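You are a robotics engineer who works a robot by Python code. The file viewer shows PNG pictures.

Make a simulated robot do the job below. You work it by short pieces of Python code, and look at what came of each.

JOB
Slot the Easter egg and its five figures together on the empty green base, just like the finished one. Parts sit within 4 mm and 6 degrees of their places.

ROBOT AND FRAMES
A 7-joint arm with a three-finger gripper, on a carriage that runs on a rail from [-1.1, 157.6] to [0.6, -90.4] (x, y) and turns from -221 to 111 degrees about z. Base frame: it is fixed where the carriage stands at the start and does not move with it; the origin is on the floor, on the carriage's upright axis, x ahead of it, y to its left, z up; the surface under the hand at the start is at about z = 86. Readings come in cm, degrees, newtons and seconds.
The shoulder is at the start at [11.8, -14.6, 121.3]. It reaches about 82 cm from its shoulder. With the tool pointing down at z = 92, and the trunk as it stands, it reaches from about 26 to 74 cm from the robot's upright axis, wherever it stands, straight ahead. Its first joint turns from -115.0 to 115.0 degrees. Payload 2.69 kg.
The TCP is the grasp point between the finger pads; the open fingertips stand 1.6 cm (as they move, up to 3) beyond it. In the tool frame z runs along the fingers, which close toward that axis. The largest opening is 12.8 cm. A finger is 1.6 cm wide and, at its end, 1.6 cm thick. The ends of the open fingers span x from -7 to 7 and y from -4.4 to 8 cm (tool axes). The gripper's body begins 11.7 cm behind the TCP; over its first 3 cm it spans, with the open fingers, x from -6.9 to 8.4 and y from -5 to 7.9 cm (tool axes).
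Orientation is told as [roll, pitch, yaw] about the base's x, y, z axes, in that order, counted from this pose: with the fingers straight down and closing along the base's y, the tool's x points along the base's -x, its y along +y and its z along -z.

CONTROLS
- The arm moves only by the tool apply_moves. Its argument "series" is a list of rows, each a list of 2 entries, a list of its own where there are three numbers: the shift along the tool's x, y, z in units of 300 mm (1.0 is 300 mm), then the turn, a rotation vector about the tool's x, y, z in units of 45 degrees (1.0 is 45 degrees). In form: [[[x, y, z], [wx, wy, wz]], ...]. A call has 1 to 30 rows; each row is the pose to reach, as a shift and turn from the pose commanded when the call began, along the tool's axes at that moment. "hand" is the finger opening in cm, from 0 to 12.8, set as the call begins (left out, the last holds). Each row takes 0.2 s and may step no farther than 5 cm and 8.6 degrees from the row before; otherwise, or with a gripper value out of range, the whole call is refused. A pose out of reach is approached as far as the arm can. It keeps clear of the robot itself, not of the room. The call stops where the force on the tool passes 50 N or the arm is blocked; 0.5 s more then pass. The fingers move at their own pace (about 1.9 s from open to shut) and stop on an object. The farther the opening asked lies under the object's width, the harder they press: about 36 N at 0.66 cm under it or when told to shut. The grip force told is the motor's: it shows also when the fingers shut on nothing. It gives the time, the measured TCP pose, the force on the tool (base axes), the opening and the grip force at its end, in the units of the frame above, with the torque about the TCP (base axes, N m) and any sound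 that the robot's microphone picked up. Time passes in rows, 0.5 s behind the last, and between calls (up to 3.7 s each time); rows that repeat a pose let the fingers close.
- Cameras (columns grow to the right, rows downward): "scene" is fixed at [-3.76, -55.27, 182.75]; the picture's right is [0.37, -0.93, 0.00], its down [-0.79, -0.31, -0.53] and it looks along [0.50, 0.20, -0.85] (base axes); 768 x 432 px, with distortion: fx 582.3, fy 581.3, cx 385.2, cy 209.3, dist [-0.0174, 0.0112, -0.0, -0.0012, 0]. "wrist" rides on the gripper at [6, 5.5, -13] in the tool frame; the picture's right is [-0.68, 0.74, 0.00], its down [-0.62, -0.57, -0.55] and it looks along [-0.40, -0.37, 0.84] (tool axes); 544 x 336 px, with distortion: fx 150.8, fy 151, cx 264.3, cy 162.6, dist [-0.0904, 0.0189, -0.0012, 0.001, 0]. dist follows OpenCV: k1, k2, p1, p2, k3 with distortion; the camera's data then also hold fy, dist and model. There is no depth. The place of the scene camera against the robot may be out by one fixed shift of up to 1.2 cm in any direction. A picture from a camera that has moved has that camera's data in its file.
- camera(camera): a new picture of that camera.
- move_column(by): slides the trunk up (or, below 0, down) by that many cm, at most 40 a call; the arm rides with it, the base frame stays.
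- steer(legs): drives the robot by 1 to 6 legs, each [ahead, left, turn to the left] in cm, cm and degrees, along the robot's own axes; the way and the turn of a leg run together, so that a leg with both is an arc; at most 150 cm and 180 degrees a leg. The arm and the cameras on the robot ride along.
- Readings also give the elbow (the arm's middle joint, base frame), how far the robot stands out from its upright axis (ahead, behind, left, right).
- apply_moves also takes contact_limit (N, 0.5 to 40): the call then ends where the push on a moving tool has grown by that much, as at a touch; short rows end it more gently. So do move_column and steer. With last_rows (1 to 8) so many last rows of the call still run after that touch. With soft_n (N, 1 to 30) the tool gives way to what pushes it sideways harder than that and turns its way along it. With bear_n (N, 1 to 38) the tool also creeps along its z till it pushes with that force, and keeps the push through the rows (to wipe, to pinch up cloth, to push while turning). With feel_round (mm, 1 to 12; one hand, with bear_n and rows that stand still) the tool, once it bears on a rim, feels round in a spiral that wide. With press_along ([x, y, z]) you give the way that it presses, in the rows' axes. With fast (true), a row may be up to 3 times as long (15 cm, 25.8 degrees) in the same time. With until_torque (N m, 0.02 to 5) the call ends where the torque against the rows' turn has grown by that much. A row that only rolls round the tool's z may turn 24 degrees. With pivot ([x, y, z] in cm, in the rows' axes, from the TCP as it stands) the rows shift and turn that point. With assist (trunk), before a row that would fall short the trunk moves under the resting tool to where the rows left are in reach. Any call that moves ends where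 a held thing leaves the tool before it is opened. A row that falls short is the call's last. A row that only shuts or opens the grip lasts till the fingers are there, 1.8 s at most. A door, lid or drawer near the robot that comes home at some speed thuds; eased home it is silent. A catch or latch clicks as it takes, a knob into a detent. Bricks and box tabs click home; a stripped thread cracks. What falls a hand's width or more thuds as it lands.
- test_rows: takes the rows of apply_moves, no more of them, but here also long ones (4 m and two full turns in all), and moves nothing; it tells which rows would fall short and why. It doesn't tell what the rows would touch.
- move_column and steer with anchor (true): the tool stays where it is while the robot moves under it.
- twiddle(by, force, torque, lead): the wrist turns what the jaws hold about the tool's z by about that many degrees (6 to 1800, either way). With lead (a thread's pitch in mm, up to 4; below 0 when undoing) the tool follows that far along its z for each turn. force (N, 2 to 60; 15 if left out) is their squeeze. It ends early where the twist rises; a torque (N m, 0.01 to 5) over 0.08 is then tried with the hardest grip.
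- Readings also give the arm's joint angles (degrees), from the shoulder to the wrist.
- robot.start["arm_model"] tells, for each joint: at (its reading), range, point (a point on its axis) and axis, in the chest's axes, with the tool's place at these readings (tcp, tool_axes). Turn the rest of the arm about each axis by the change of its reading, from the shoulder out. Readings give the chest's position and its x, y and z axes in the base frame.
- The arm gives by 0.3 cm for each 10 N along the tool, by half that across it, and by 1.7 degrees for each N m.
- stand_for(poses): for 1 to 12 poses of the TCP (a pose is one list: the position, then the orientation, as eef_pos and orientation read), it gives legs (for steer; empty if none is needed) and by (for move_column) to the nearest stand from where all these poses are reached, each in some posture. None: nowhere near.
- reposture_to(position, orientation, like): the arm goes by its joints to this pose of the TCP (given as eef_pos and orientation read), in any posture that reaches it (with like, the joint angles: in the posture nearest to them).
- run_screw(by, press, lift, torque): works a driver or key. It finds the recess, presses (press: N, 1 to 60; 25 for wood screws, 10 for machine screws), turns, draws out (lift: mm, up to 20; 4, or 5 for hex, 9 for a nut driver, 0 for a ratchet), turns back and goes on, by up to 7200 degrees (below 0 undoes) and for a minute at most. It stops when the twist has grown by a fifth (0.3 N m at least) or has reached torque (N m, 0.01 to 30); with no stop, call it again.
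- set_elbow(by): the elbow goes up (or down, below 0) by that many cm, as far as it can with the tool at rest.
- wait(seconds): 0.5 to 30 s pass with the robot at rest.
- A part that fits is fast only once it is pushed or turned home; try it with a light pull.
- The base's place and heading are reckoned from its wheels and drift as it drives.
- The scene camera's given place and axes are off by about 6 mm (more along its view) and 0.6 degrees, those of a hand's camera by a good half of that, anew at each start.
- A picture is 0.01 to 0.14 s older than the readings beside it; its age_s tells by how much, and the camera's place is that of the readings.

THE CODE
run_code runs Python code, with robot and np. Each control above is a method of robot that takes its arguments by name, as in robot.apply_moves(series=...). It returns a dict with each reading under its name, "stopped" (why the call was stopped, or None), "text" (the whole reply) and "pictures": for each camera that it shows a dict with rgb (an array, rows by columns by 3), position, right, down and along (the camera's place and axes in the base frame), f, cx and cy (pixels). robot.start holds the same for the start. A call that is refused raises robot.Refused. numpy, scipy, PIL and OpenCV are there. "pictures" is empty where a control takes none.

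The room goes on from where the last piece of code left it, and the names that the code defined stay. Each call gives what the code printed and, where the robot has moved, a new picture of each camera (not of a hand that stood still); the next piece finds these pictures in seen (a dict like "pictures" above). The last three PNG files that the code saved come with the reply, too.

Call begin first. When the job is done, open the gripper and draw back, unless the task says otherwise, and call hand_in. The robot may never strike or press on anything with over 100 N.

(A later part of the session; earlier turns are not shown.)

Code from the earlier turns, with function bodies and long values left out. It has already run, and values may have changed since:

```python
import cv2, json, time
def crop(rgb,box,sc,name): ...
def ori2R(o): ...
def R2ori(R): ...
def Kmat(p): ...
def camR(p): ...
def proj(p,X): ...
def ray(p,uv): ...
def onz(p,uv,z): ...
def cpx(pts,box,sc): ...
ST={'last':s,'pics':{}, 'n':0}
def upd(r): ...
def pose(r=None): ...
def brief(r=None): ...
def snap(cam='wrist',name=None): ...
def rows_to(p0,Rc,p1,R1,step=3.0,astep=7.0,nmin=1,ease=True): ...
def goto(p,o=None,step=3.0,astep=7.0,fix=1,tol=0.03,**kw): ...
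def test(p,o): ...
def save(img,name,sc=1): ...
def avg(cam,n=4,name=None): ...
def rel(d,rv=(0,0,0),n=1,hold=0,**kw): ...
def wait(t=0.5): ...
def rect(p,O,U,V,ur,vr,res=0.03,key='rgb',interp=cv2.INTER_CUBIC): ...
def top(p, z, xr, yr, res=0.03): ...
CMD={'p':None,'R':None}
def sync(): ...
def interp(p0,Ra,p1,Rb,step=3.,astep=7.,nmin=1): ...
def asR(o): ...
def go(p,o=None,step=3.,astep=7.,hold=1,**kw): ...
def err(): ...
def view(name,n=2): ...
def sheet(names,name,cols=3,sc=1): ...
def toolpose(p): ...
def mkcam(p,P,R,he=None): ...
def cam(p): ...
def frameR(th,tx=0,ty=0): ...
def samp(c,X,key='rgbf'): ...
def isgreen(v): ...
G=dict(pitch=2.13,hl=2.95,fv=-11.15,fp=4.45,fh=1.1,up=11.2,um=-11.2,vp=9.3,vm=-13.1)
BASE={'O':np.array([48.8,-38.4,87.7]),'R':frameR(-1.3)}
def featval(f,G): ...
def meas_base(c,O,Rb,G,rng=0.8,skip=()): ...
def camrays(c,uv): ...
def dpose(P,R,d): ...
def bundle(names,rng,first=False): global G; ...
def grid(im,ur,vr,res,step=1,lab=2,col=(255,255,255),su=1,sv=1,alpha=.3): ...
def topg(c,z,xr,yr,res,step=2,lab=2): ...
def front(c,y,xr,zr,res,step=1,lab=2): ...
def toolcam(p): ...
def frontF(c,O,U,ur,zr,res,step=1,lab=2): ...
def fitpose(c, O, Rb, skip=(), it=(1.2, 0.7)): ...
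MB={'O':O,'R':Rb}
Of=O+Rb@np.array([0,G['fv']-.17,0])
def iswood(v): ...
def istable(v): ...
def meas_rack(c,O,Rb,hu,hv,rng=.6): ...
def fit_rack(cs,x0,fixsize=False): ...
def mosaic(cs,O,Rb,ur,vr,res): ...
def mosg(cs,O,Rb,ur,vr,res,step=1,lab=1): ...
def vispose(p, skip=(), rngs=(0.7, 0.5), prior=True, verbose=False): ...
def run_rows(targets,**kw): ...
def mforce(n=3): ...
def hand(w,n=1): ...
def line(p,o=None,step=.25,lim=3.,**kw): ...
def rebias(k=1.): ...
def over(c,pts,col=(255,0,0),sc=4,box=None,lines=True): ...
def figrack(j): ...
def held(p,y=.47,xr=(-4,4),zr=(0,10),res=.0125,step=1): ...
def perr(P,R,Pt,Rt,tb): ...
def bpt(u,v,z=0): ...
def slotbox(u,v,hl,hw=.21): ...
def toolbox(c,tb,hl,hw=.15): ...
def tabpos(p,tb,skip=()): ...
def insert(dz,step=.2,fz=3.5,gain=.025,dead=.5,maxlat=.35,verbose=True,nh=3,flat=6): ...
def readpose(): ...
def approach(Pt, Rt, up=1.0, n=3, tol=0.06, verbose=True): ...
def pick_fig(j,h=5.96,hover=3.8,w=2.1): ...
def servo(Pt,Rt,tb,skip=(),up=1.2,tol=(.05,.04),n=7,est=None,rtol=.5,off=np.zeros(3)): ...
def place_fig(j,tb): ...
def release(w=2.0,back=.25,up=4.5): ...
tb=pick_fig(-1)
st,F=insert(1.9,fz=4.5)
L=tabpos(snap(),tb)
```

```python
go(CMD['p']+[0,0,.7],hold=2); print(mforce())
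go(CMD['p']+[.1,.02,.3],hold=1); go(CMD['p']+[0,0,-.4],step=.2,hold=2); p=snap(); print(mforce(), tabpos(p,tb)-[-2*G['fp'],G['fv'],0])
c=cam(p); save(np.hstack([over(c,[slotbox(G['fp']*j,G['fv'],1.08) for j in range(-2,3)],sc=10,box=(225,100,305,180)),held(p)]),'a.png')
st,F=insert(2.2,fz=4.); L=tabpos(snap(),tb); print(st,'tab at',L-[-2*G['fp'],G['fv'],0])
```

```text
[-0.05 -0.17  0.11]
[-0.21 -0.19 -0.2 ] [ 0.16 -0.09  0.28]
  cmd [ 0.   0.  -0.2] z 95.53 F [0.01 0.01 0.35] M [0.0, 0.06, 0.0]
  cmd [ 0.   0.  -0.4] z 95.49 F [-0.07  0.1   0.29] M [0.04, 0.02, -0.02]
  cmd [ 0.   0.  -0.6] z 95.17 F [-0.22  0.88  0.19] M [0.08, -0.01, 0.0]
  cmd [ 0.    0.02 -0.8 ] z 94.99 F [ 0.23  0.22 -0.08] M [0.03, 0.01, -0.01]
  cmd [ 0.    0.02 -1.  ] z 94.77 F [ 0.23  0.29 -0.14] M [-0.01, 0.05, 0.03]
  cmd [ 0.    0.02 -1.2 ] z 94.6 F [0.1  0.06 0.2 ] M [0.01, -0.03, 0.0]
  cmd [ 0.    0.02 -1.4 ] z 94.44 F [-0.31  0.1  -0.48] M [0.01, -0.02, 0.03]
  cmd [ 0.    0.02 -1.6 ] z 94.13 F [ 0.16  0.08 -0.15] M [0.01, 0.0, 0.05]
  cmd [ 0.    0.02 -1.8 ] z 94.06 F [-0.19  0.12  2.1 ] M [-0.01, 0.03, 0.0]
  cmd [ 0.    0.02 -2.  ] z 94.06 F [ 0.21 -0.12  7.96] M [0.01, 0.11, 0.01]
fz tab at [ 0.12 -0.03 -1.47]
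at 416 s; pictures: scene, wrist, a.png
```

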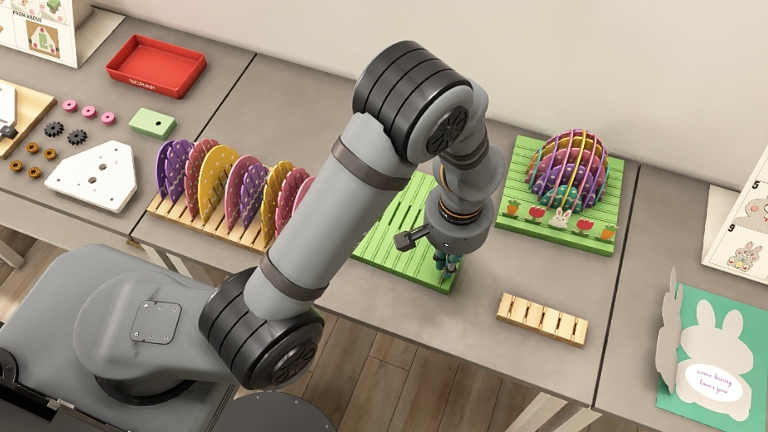

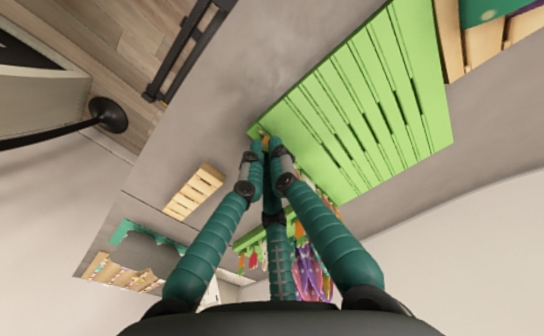

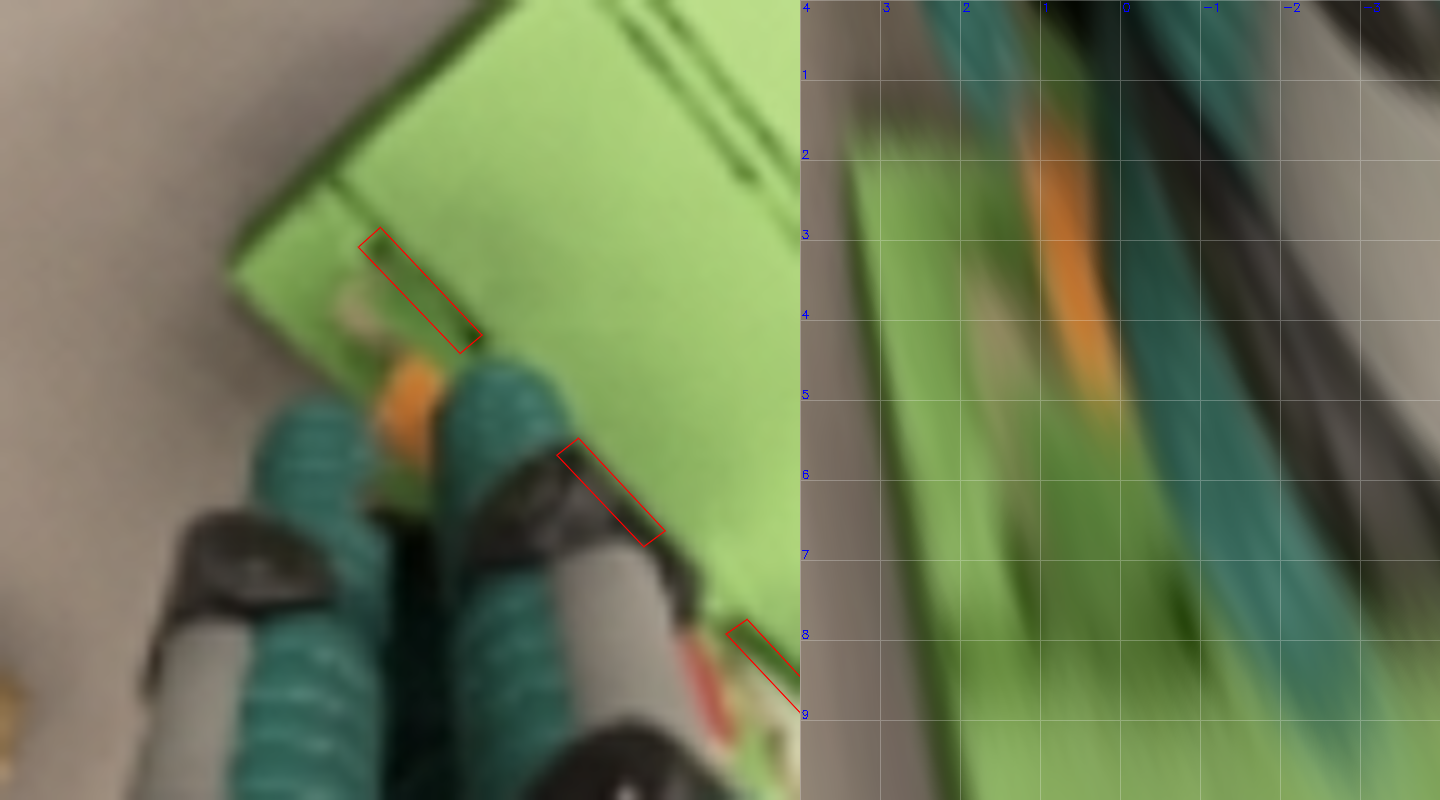

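```python
release(back=.3,up=5)
go([45,-56,103],hold=0); hand(9)
go([47,-60,101],[0,0,-180+0.01],hold=2) if False else None
go([46,-58,102],[0,0,100],hold=2)
p=view('fig1',3); vispose(p,verbose=True)
go([46,-55,102],[0,0,130],hold=2)
p2=view('fig2',3); vispose(p2,verbose=True)
sheet([frontF(cam(n),bpt(0,G['fv']-.15),BASE['R'][:,0],(-12,12),(86,96),.03) for n in ('fig1','fig2')]+[frontF(cam(n),Of,MB['R'][:,0],(-12,12),(86,96),.03) for n in ('f0','f1')],'a.png',2)
```

```text
release [-0.12 -0.13  0.03] [ 0.18  0.17 -0.1 ] None
n 33 sd 2.58 d [-0.04  0.07  0.05 -0.06  0.02  0.06]
n 53 sd 2.21 d [-0.07  0.    0.01  0.03  0.02  0.  ]
at 430 s; pictures: scene, wrist, a.png
```

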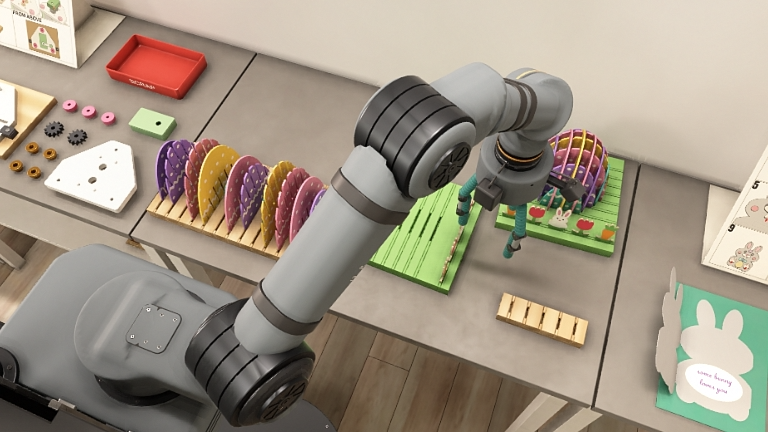

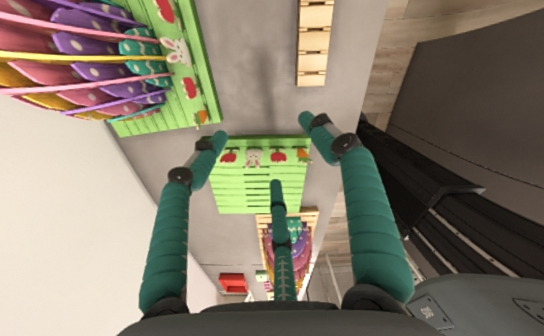

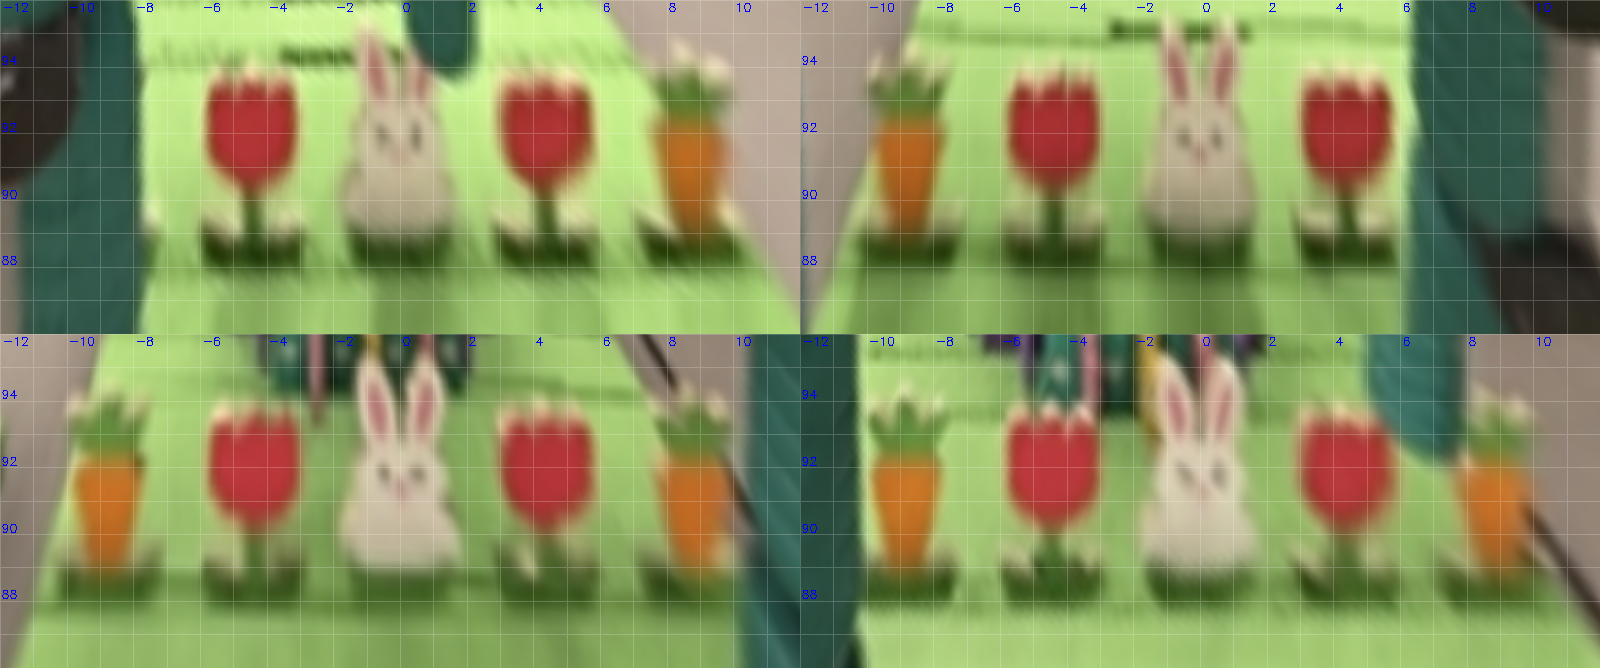

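```python
def ry(k): return -26.3+2.553*k
sheet([front(cam(n),ry(k)+s*.15,(31,51),(86,105),.045) for n,k,s in (('c19',0,-1),('c6',1,-1),('c6',2,-1),('c7',2,-1),('r7',9,-1),('r2',4,1),('r3',4,1),('r3',10,1),('r0',6,-1),('r6',12,-1),('r3',7,1),('r1',10,-1))],'a.png',4)
def mpt(u,v,z=0): return MB['O']+MB['R']@np.array([u,v,z])
ims=[frontF(cam(n),mpt(0,v-.15),MB['R'][:,0],(-10,10),(86,105),.045) for n,v in (('f0',-6.3),('f0',-4.2),('f0',-2.1),('f0',0))]
ims+=[frontF(cam(n),mpt(u-.15,0),MB['R'][:,1],(-10,10),(86,105),.045) for n,u in (('c3',-6.3),('c2',-4.2),('c2',-2.1),('c2',0),('c13',-6.3),('c6',-4.2),('c6',-2.1),('c6',0))]
sheet(ims,'b.png',4)
```

```text
at 430 s; pictures: a.png, b.png
```

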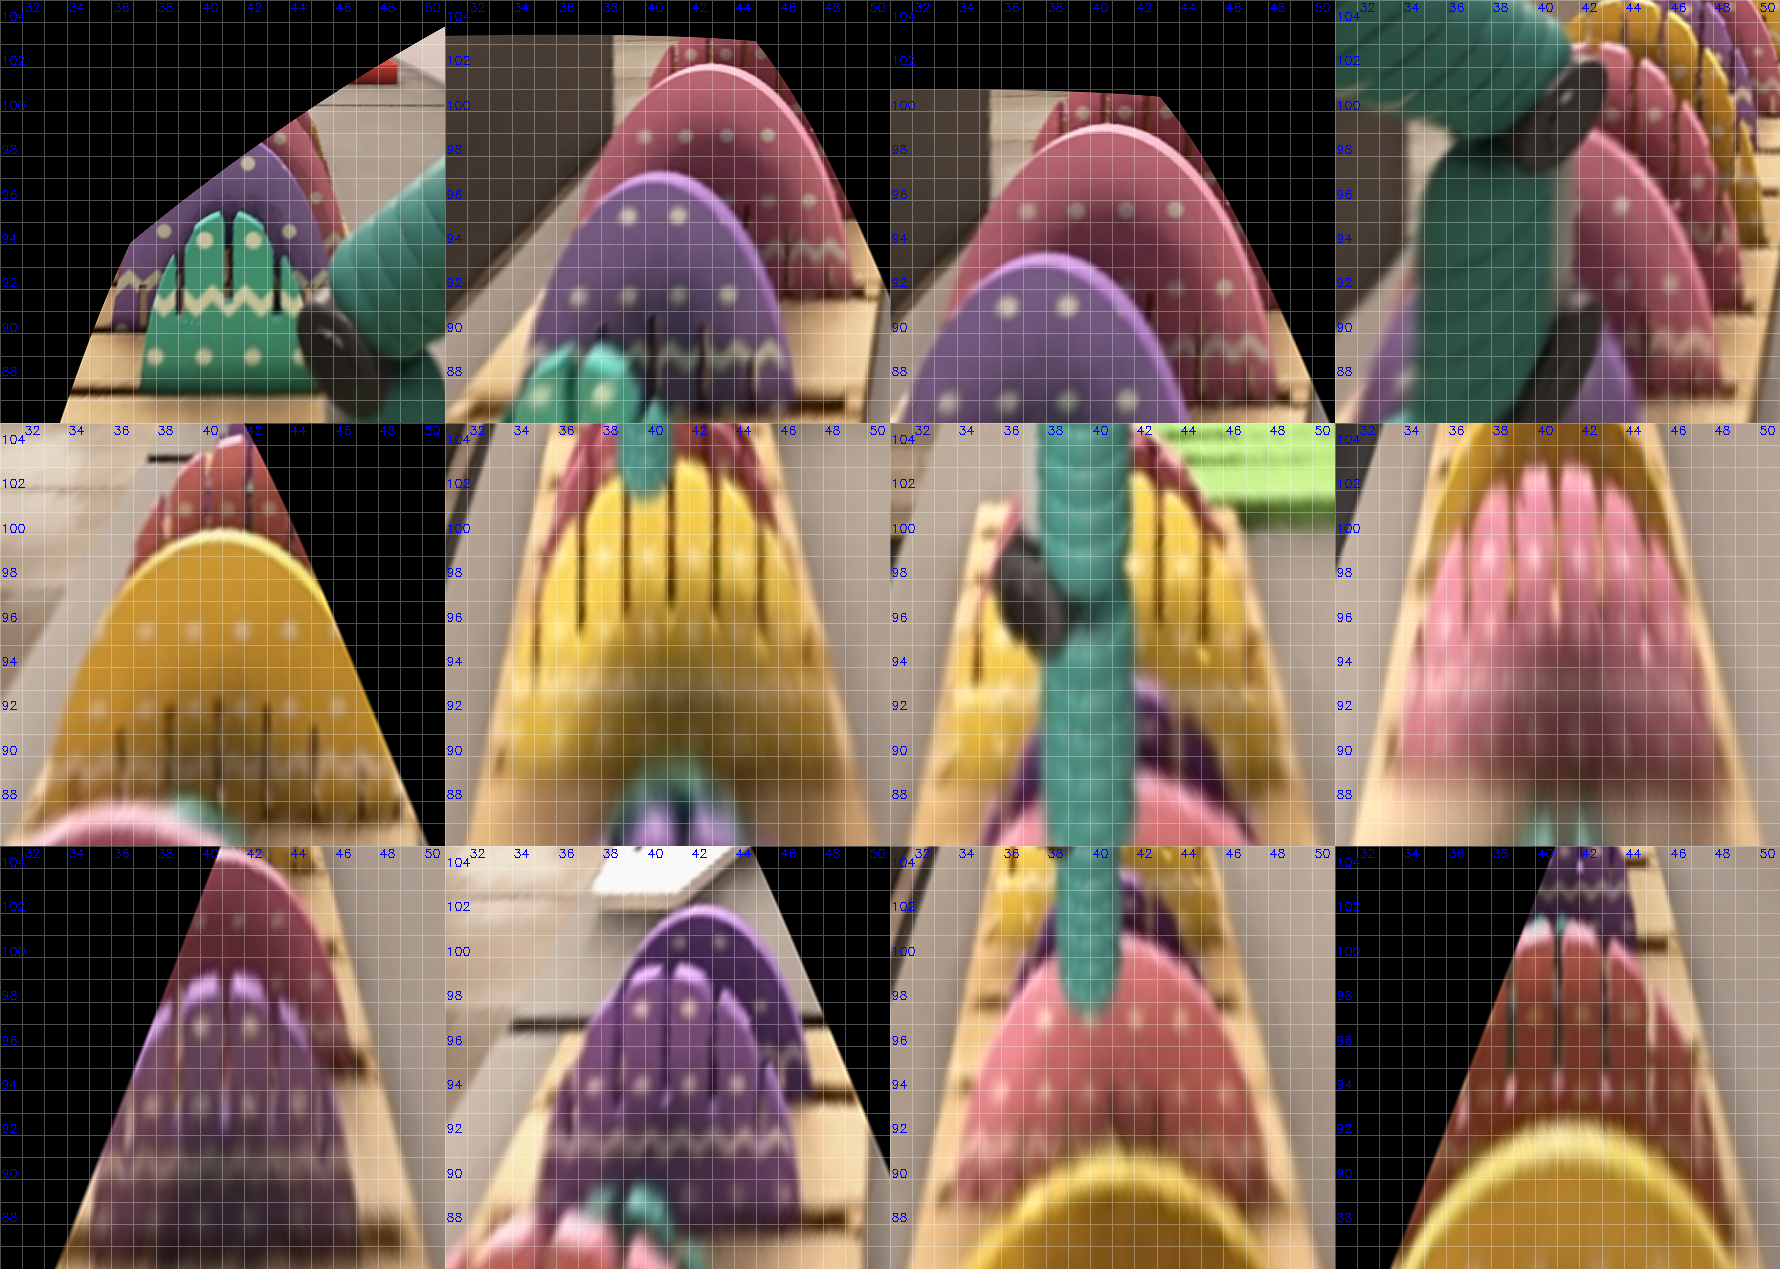

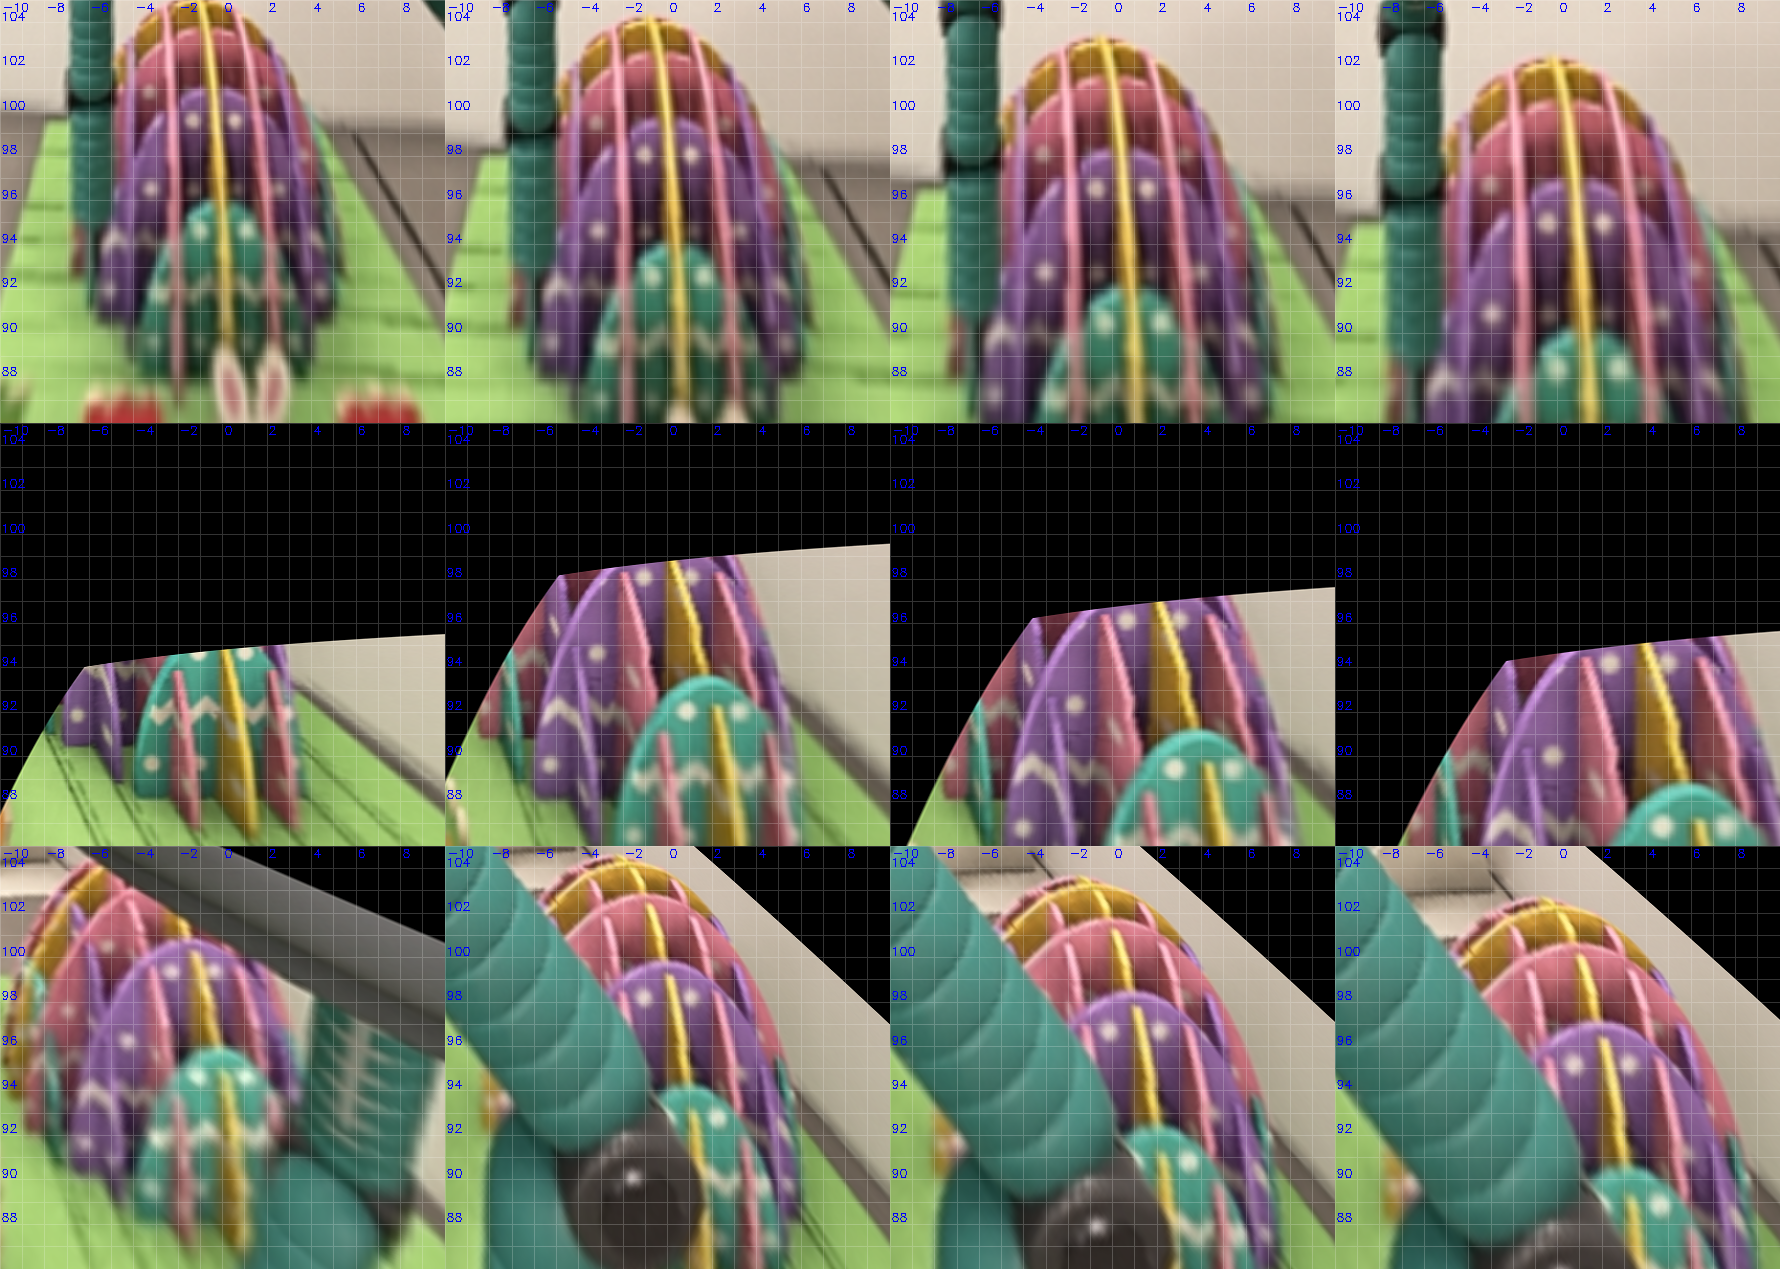

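```python
go([47,-48,108],[0,0,40],hold=0); hand(12.8,2); go([47,-36,108],[0,0,-45],hold=0)
i=0
for pos,o in [([47,-30,107],[0,0,0]),([47,-22,107],[0,0,0]),([47,-14,107],[0,0,0]),([47,-6,107],[0,0,0]),([47,2,107],[0,0,0]),
              ([44,4,107],[0,0,-135]),([44,-4,107],[0,0,-135]),([44,-12,107],[0,0,-135]),([44,-20,107],[0,0,-135]),([44,-28,107],[0,0,-135]),([41,-28,107],[0,0,-180]),([41,-34,103],[0,0,-200])]:
    t=test(pos,o)
    if 'every row' not in t: print(i,t); continue
    if pos[2]<106: go([pos[0],pos[1]-4,107],o,hold=0); pos[1]-=4
    go(pos,o,hold=2); view(f's{i}'); print(i,err(),ST['last']['joint angles']); i+=1
NS=i
sheet([topg(cam(f's{k}'),87.7,(30,52),(-31,13),0.08) for k in range(NS)],'a.png',3)
```

```text
0 [ 0.09  0.21  0.14 -0.   -0.2  -0.2 ] [80.7, -89.2, 30.9, 94.7, -17.2, 63.6, -8.5]
1 [ 0.18 -0.12  0.13 -0.   -0.2  -0.3 ] [73.9, -93.8, 31.1, 94.3, -17.4, 63.9, 3.0]
2 [-0.01 -0.09 -0.04 -0.    0.   -0.4 ] [65.2, -96.0, 33.0, 90.8, -18.0, 65.8, 13.3]
3 [ 0.22 -0.08  0.08 -0.    0.   -0.4 ] [56.6, -96.8, 37.7, 82.1, -19.7, 70.7, 21.1]
4 [ 0.15  0.14  0.04  0.1  -0.   -0.3 ] [43.7, -91.9, 42.1, 73.5, -21.4, 75.8, 27.2]
5 [ 0.23  0.19  0.04 -0.14 -0.14 -0.6 ] [52.4, -104.8, 46.6, 62.5, -24.5, 84.1, 163.7]
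6 [ 0.06  0.31 -0.01 -0.   -0.14 -0.3 ] [66.6, -110.8, 41.0, 73.9, -21.8, 76.7, 157.9]
7 [ 0.11  0.22 -0.06 -0.07 -0.07 -0.3 ] [77.3, -111.8, 35.8, 83.7, -19.9, 71.0, 150.3]
8 [ 0.07 -0.03 -0.11 -0.   -0.14 -0.3 ] [87.1, -110.3, 33.2, 88.7, -18.8, 68.0, 139.9]
9 [ 0.12  0.18  0.14 -0.   -0.14 -0.3 ] [92.1, -103.8, 31.0, 92.4, -18.2, 66.2, 129.0]
10 [ 0.27  0.05  0.12  0.1  -0.3   0.9 ] [107.0, -117.4, 36.0, 92.8, -16.0, 59.5, 173.6]
11 would fall short: row 1, 2 (row 1: the arm would meet the robot's body; short by 3.6 cm and 10.0 degrees; another posture of the arm reaches the last pose; with assist the robot looks for a place from which the rows are in reach)
at 459 s; pictures: scene, wrist, a.png
```

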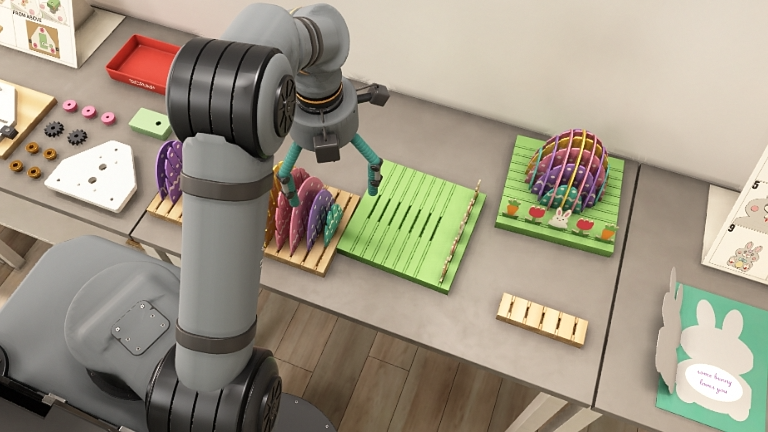

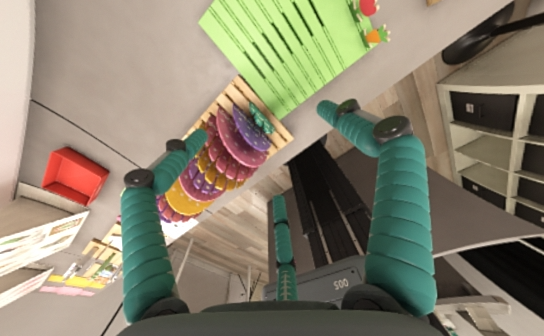

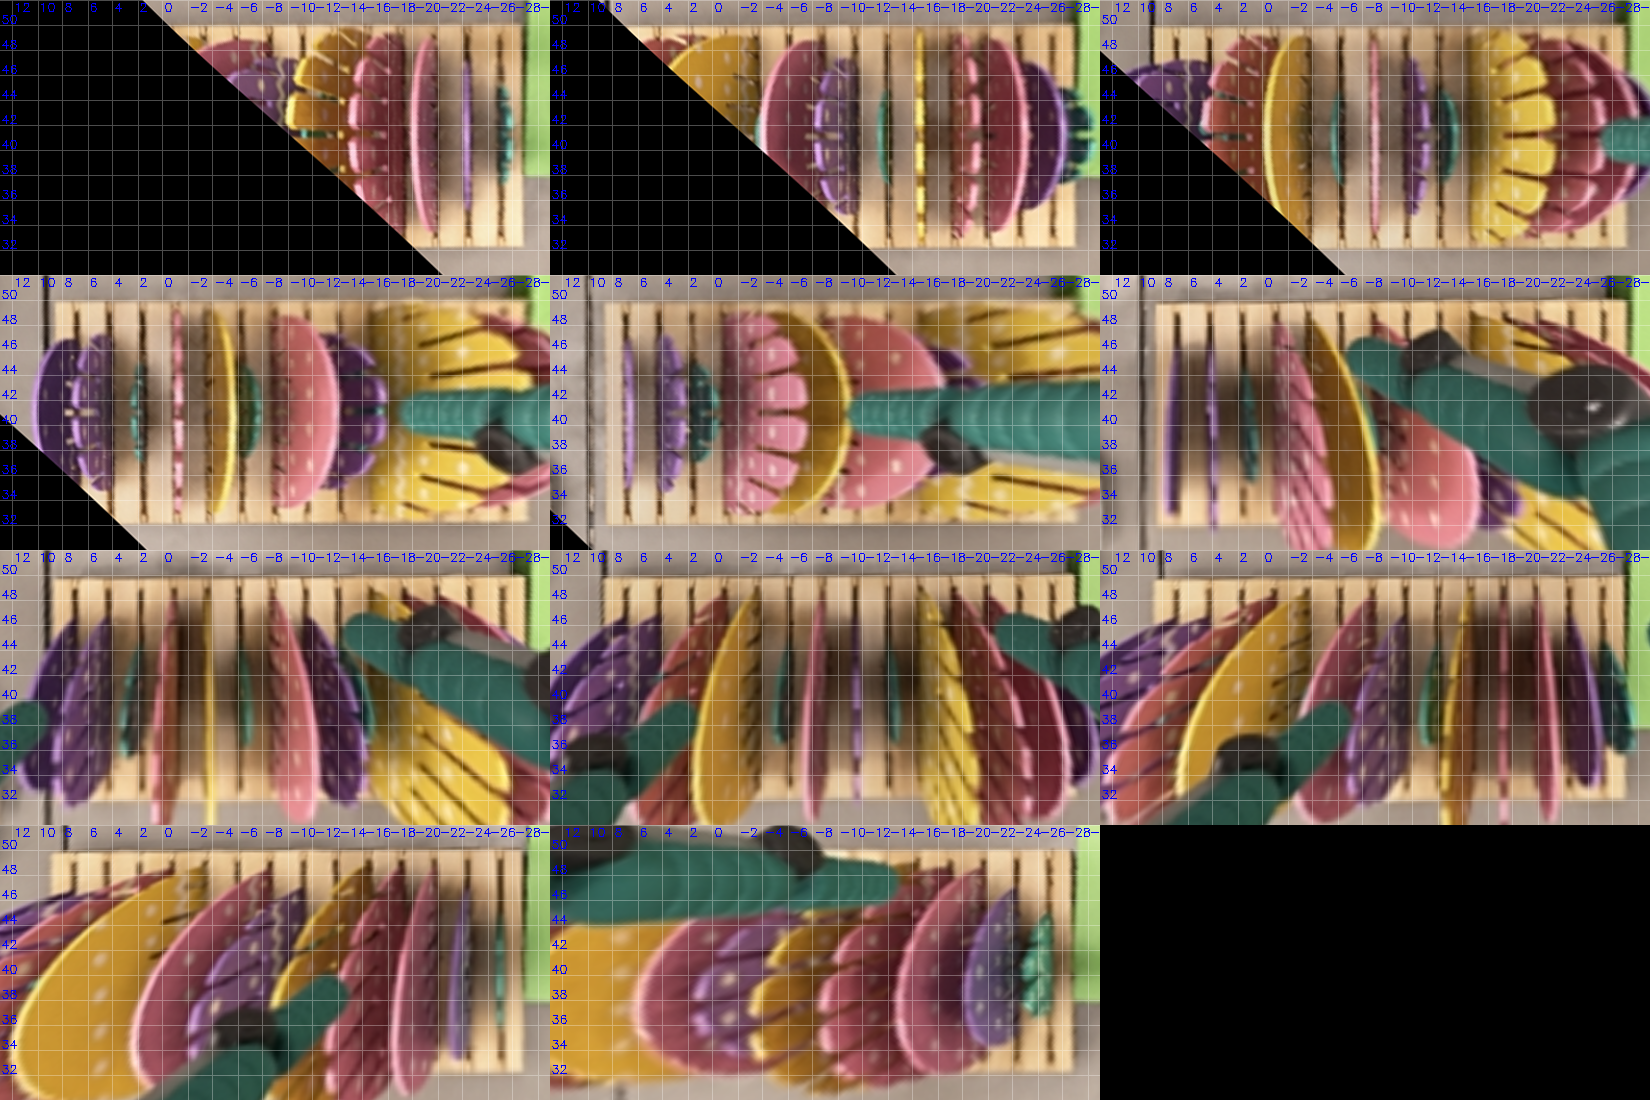

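```python
go([48,-32,112],[0,0,-60],hold=0); go([48,-36,112],[0,0,0]); print(ST['last']['joint angles'])
def iswood(v): return (v[...,0]>v[...,1]*1.03)&(v[...,1]>v[...,2]*1.15)&(v[...,1]>120)&(v[...,2]>70)&(v[...,0]<v[...,1]*1.35)
c=cam('s1'); print(samp(c,np.array([[[33,-25,87.7],[31.5,-25,87.7],[49,-25,87.7],[50.5,-25,87.7],[35,-27.4,87.7],[35,-28.6,87.7]]]))[0])
cs=[cam(f's{k}') for k in range(NS)]+[cam(f'r{k}') for k in range(9)]+[cam(n) for n in ('c1','c2','c3','c5','c6','c7','c8')]
def meas_rack(c,O,Rb,hu,hv,rng=.6):
    out=[]; ts=np.arange(-rng,rng+.001,.025); C=Rb.T@(c['position']-O)
    for ax,h,ho in((0,hu,hv),(1,hv,hu)):
        for sg in(-1,1):
            if sg*C[ax]>h-0.3: continue
            for w in np.arange(-ho+.5,ho-.4,.5):
                L=np.zeros((3,len(ts),3)); L[...,ax]=sg*(h+ts); L[...,1-ax]=w+np.array([-.15,0,.15])[:,None]
                val,ok=samp(c,O+L@Rb.T)
                if not ok.all(): continue
                val=val.mean(0); a=val[:4].mean(0); b=val[-4:].mean(0)
                if not(iswood(a) and istable(b)) or a[0]<b[0]+25: continue
                g=val[:,0]+val[:,1]; n=(g-g[:4].mean())/(g[-4:].mean()-g[:4].mean())
                k=np.where((n[:-1]<.5)&(n[1:]>=.5))[0]
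                if len(k)!=1 or n.max()>1.3 or n.min()<-.3: continue
                k=k[0]; t=ts[k]+.025*(.5-n[k])/(n[k+1]-n[k]); l=np.zeros(3); l[ax]=sg*(h+t); l[1-ax]=w
                out.append((ax,sg,proj(c,O+Rb@l)[0]))
    return out
m=[meas_rack(c,np.array([41.1,-9.7,87.7]),frameR(0),8.8,18.3) for c in cs]
print([[sum(1 for k in mm if k[:2]==s) for s in((0,1),(0,-1),(1,1),(1,-1))] for mm in m])
SR=fit_rack(cs,[41.1,-9.7,87.7,0,8.8,18.3])
save(mosg(cs[:NS+9],SR[:3],frameR(SR[3],.15,.06),(-10,10),(-20,20),.025),'b.png')
```

```text
[77.9, -77.3, 28.5, 92.5, -18.7, 68.7, -20.8]
[[[234.55 201.92 154.58]
  [176.78 159.61 145.88]
  [198.28 158.27 111.82]
  [142.15 125.58 111.38]
  [168.46 132.15  87.95]
  [249.65 222.53 175.81]]]
[[32, 12, 0, 0], [48, 24, 0, 0], [51, 36, 0, 0], [48, 52, 1, 0], [53, 55, 19, 0], [0, 10, 19, 0], [0, 10, 0, 0], [0, 15, 0, 0], [0, 17, 6, 0], [0, 12, 5, 0], [22, 10, 0, 0], [54, 24, 0, 0], [59, 35, 0, 0], [50, 57, 5, 0], [60, 62, 19, 0], [0, 17, 0, 0], [0, 27, 10, 0], [0, 27, 0, 0], [0, 22, 0, 0], [0, 13, 6, 0], [51, 0, 0, 0], [60, 10, 0, 0], [40, 9, 0, 0], [0, 6, 0, 0], [0, 8, 0, 0], [0, 9, 0, 0], [0, 11, 1, 0]]
[ 41.06 -10.12  87.99   0.34   8.79  18.65] 1532 1.37 [62, 86, 98, 113, 136, 32, 16, 18, 35, 29, 35, 93, 110, 128, 132, 21, 48, 39, 36, 32, 52, 74, 54, 10, 11, 16, 16]
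at 465 s; pictures: scene, wrist, b.png
```

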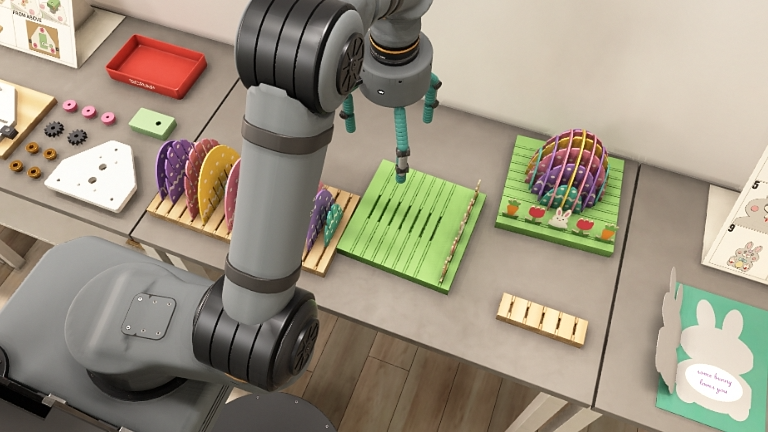

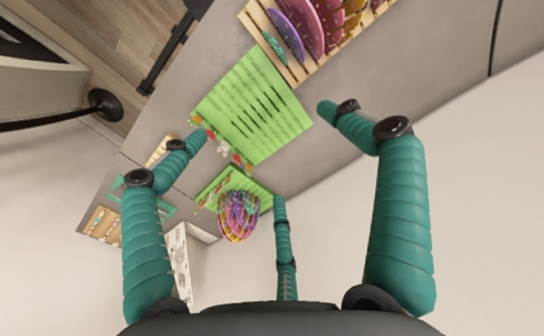

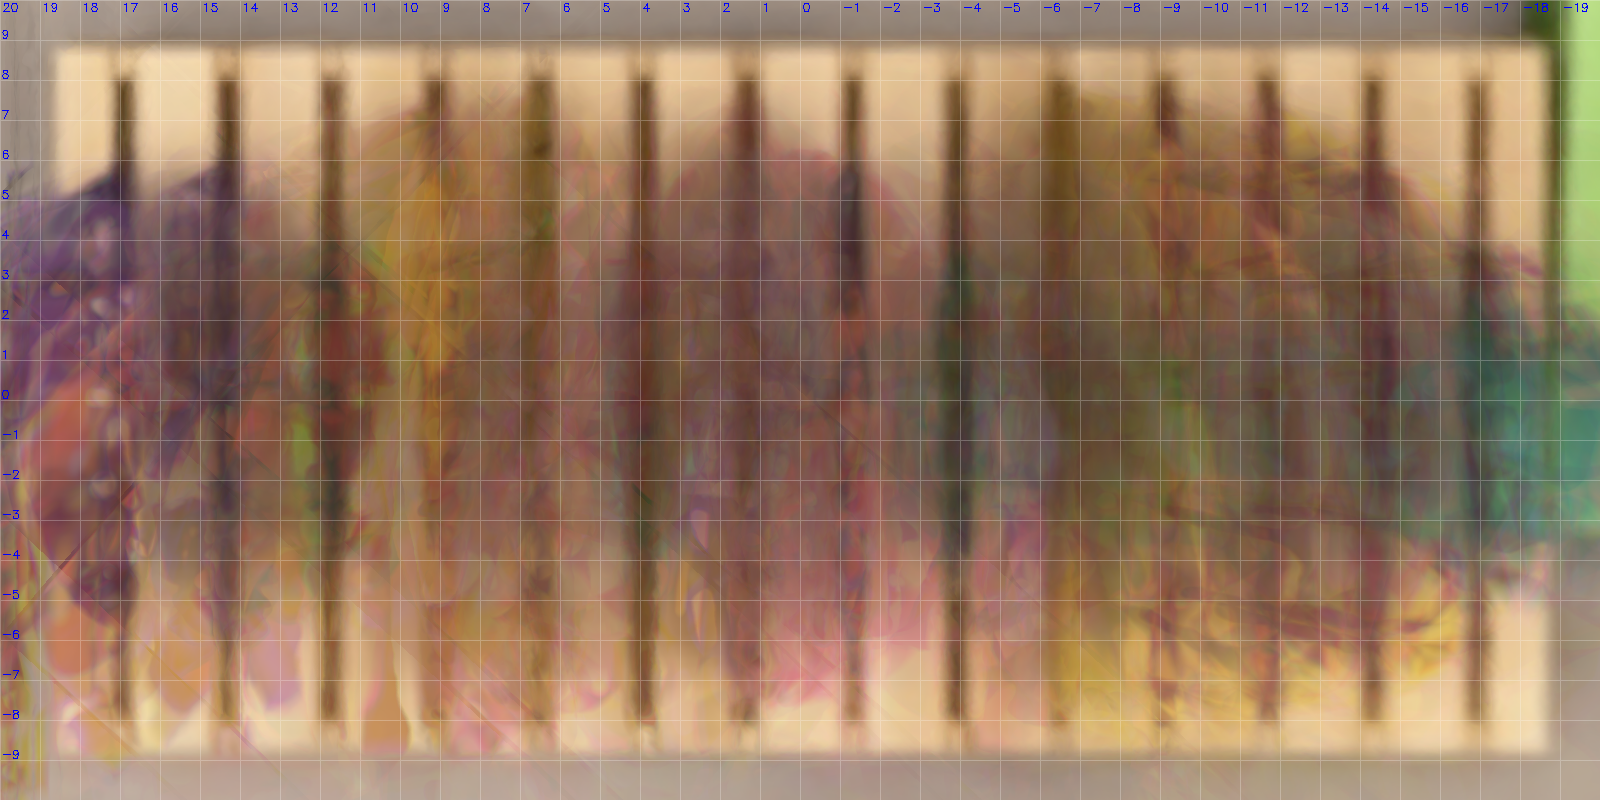

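```python
SRO=SR[:3].copy(); SRR=frameR(SR[3],.15,.06)
def rpt(k,u=0,z=0,dv=0): return SRO+SRR@np.array([u,(k-6.5)*2.6+dv,z])
KIND=['tA','uB','pB','pA','yA','tB','uA','pB','tB','yB','pA','tA','uA','uB']
def sfront(c,k,ur=(-9,9),zr=(-1,16),res=.045,g=True):
    s=np.sign((SRR.T@(c['position']-rpt(k)))[1])
    im=rect(c,rpt(k,dv=s*.15),SRR[:,0],-SRR[:,2],ur,(-zr[1],-zr[0]),res)
    return grid(im,ur,(-zr[1],-zr[0]),res,1,2,sv=-1,alpha=.22) if g else im
def bestview(k,s,names,want=7):
    d={n:(SRR.T@(cam(n)['position']-rpt(k)))[1]*s for n in names}
    n=min(d,key=lambda n:abs(d[n]-want)+(100 if d[n]<1.5 else 0)); return n,d[n]
tn=['s0','s1','s2','s3','s4','r0','r1','r2','r3']
def lab(im,t): im=im.copy(); cv2.putText(im,t,(30,32),cv2.FONT_HERSHEY_SIMPLEX,.55,(0,0,0),3); cv2.putText(im,t,(30,32),cv2.FONT_HERSHEY_SIMPLEX,.55,(255,255,255),1); return im
for ks,fn in(((0,3,4,6,10,12),'a.png'),((1,2,7,9,13,11),'b.png')):
    ims=[]
    for k in ks:
        for s_ in(-1,1):
            n,d=bestview(k,s_,tn+(['c19','c6'] if k<3 and s_<0 else []),6 if not(k<3 and s_<0) else 14); ims.append(lab(sfront(cam(n),k),f'{k}{KIND[k]} {n} {s_*d:.1f}'))
    sheet(ims,fn,4)
```

```text
at 465 s; pictures: a.png, b.png
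```

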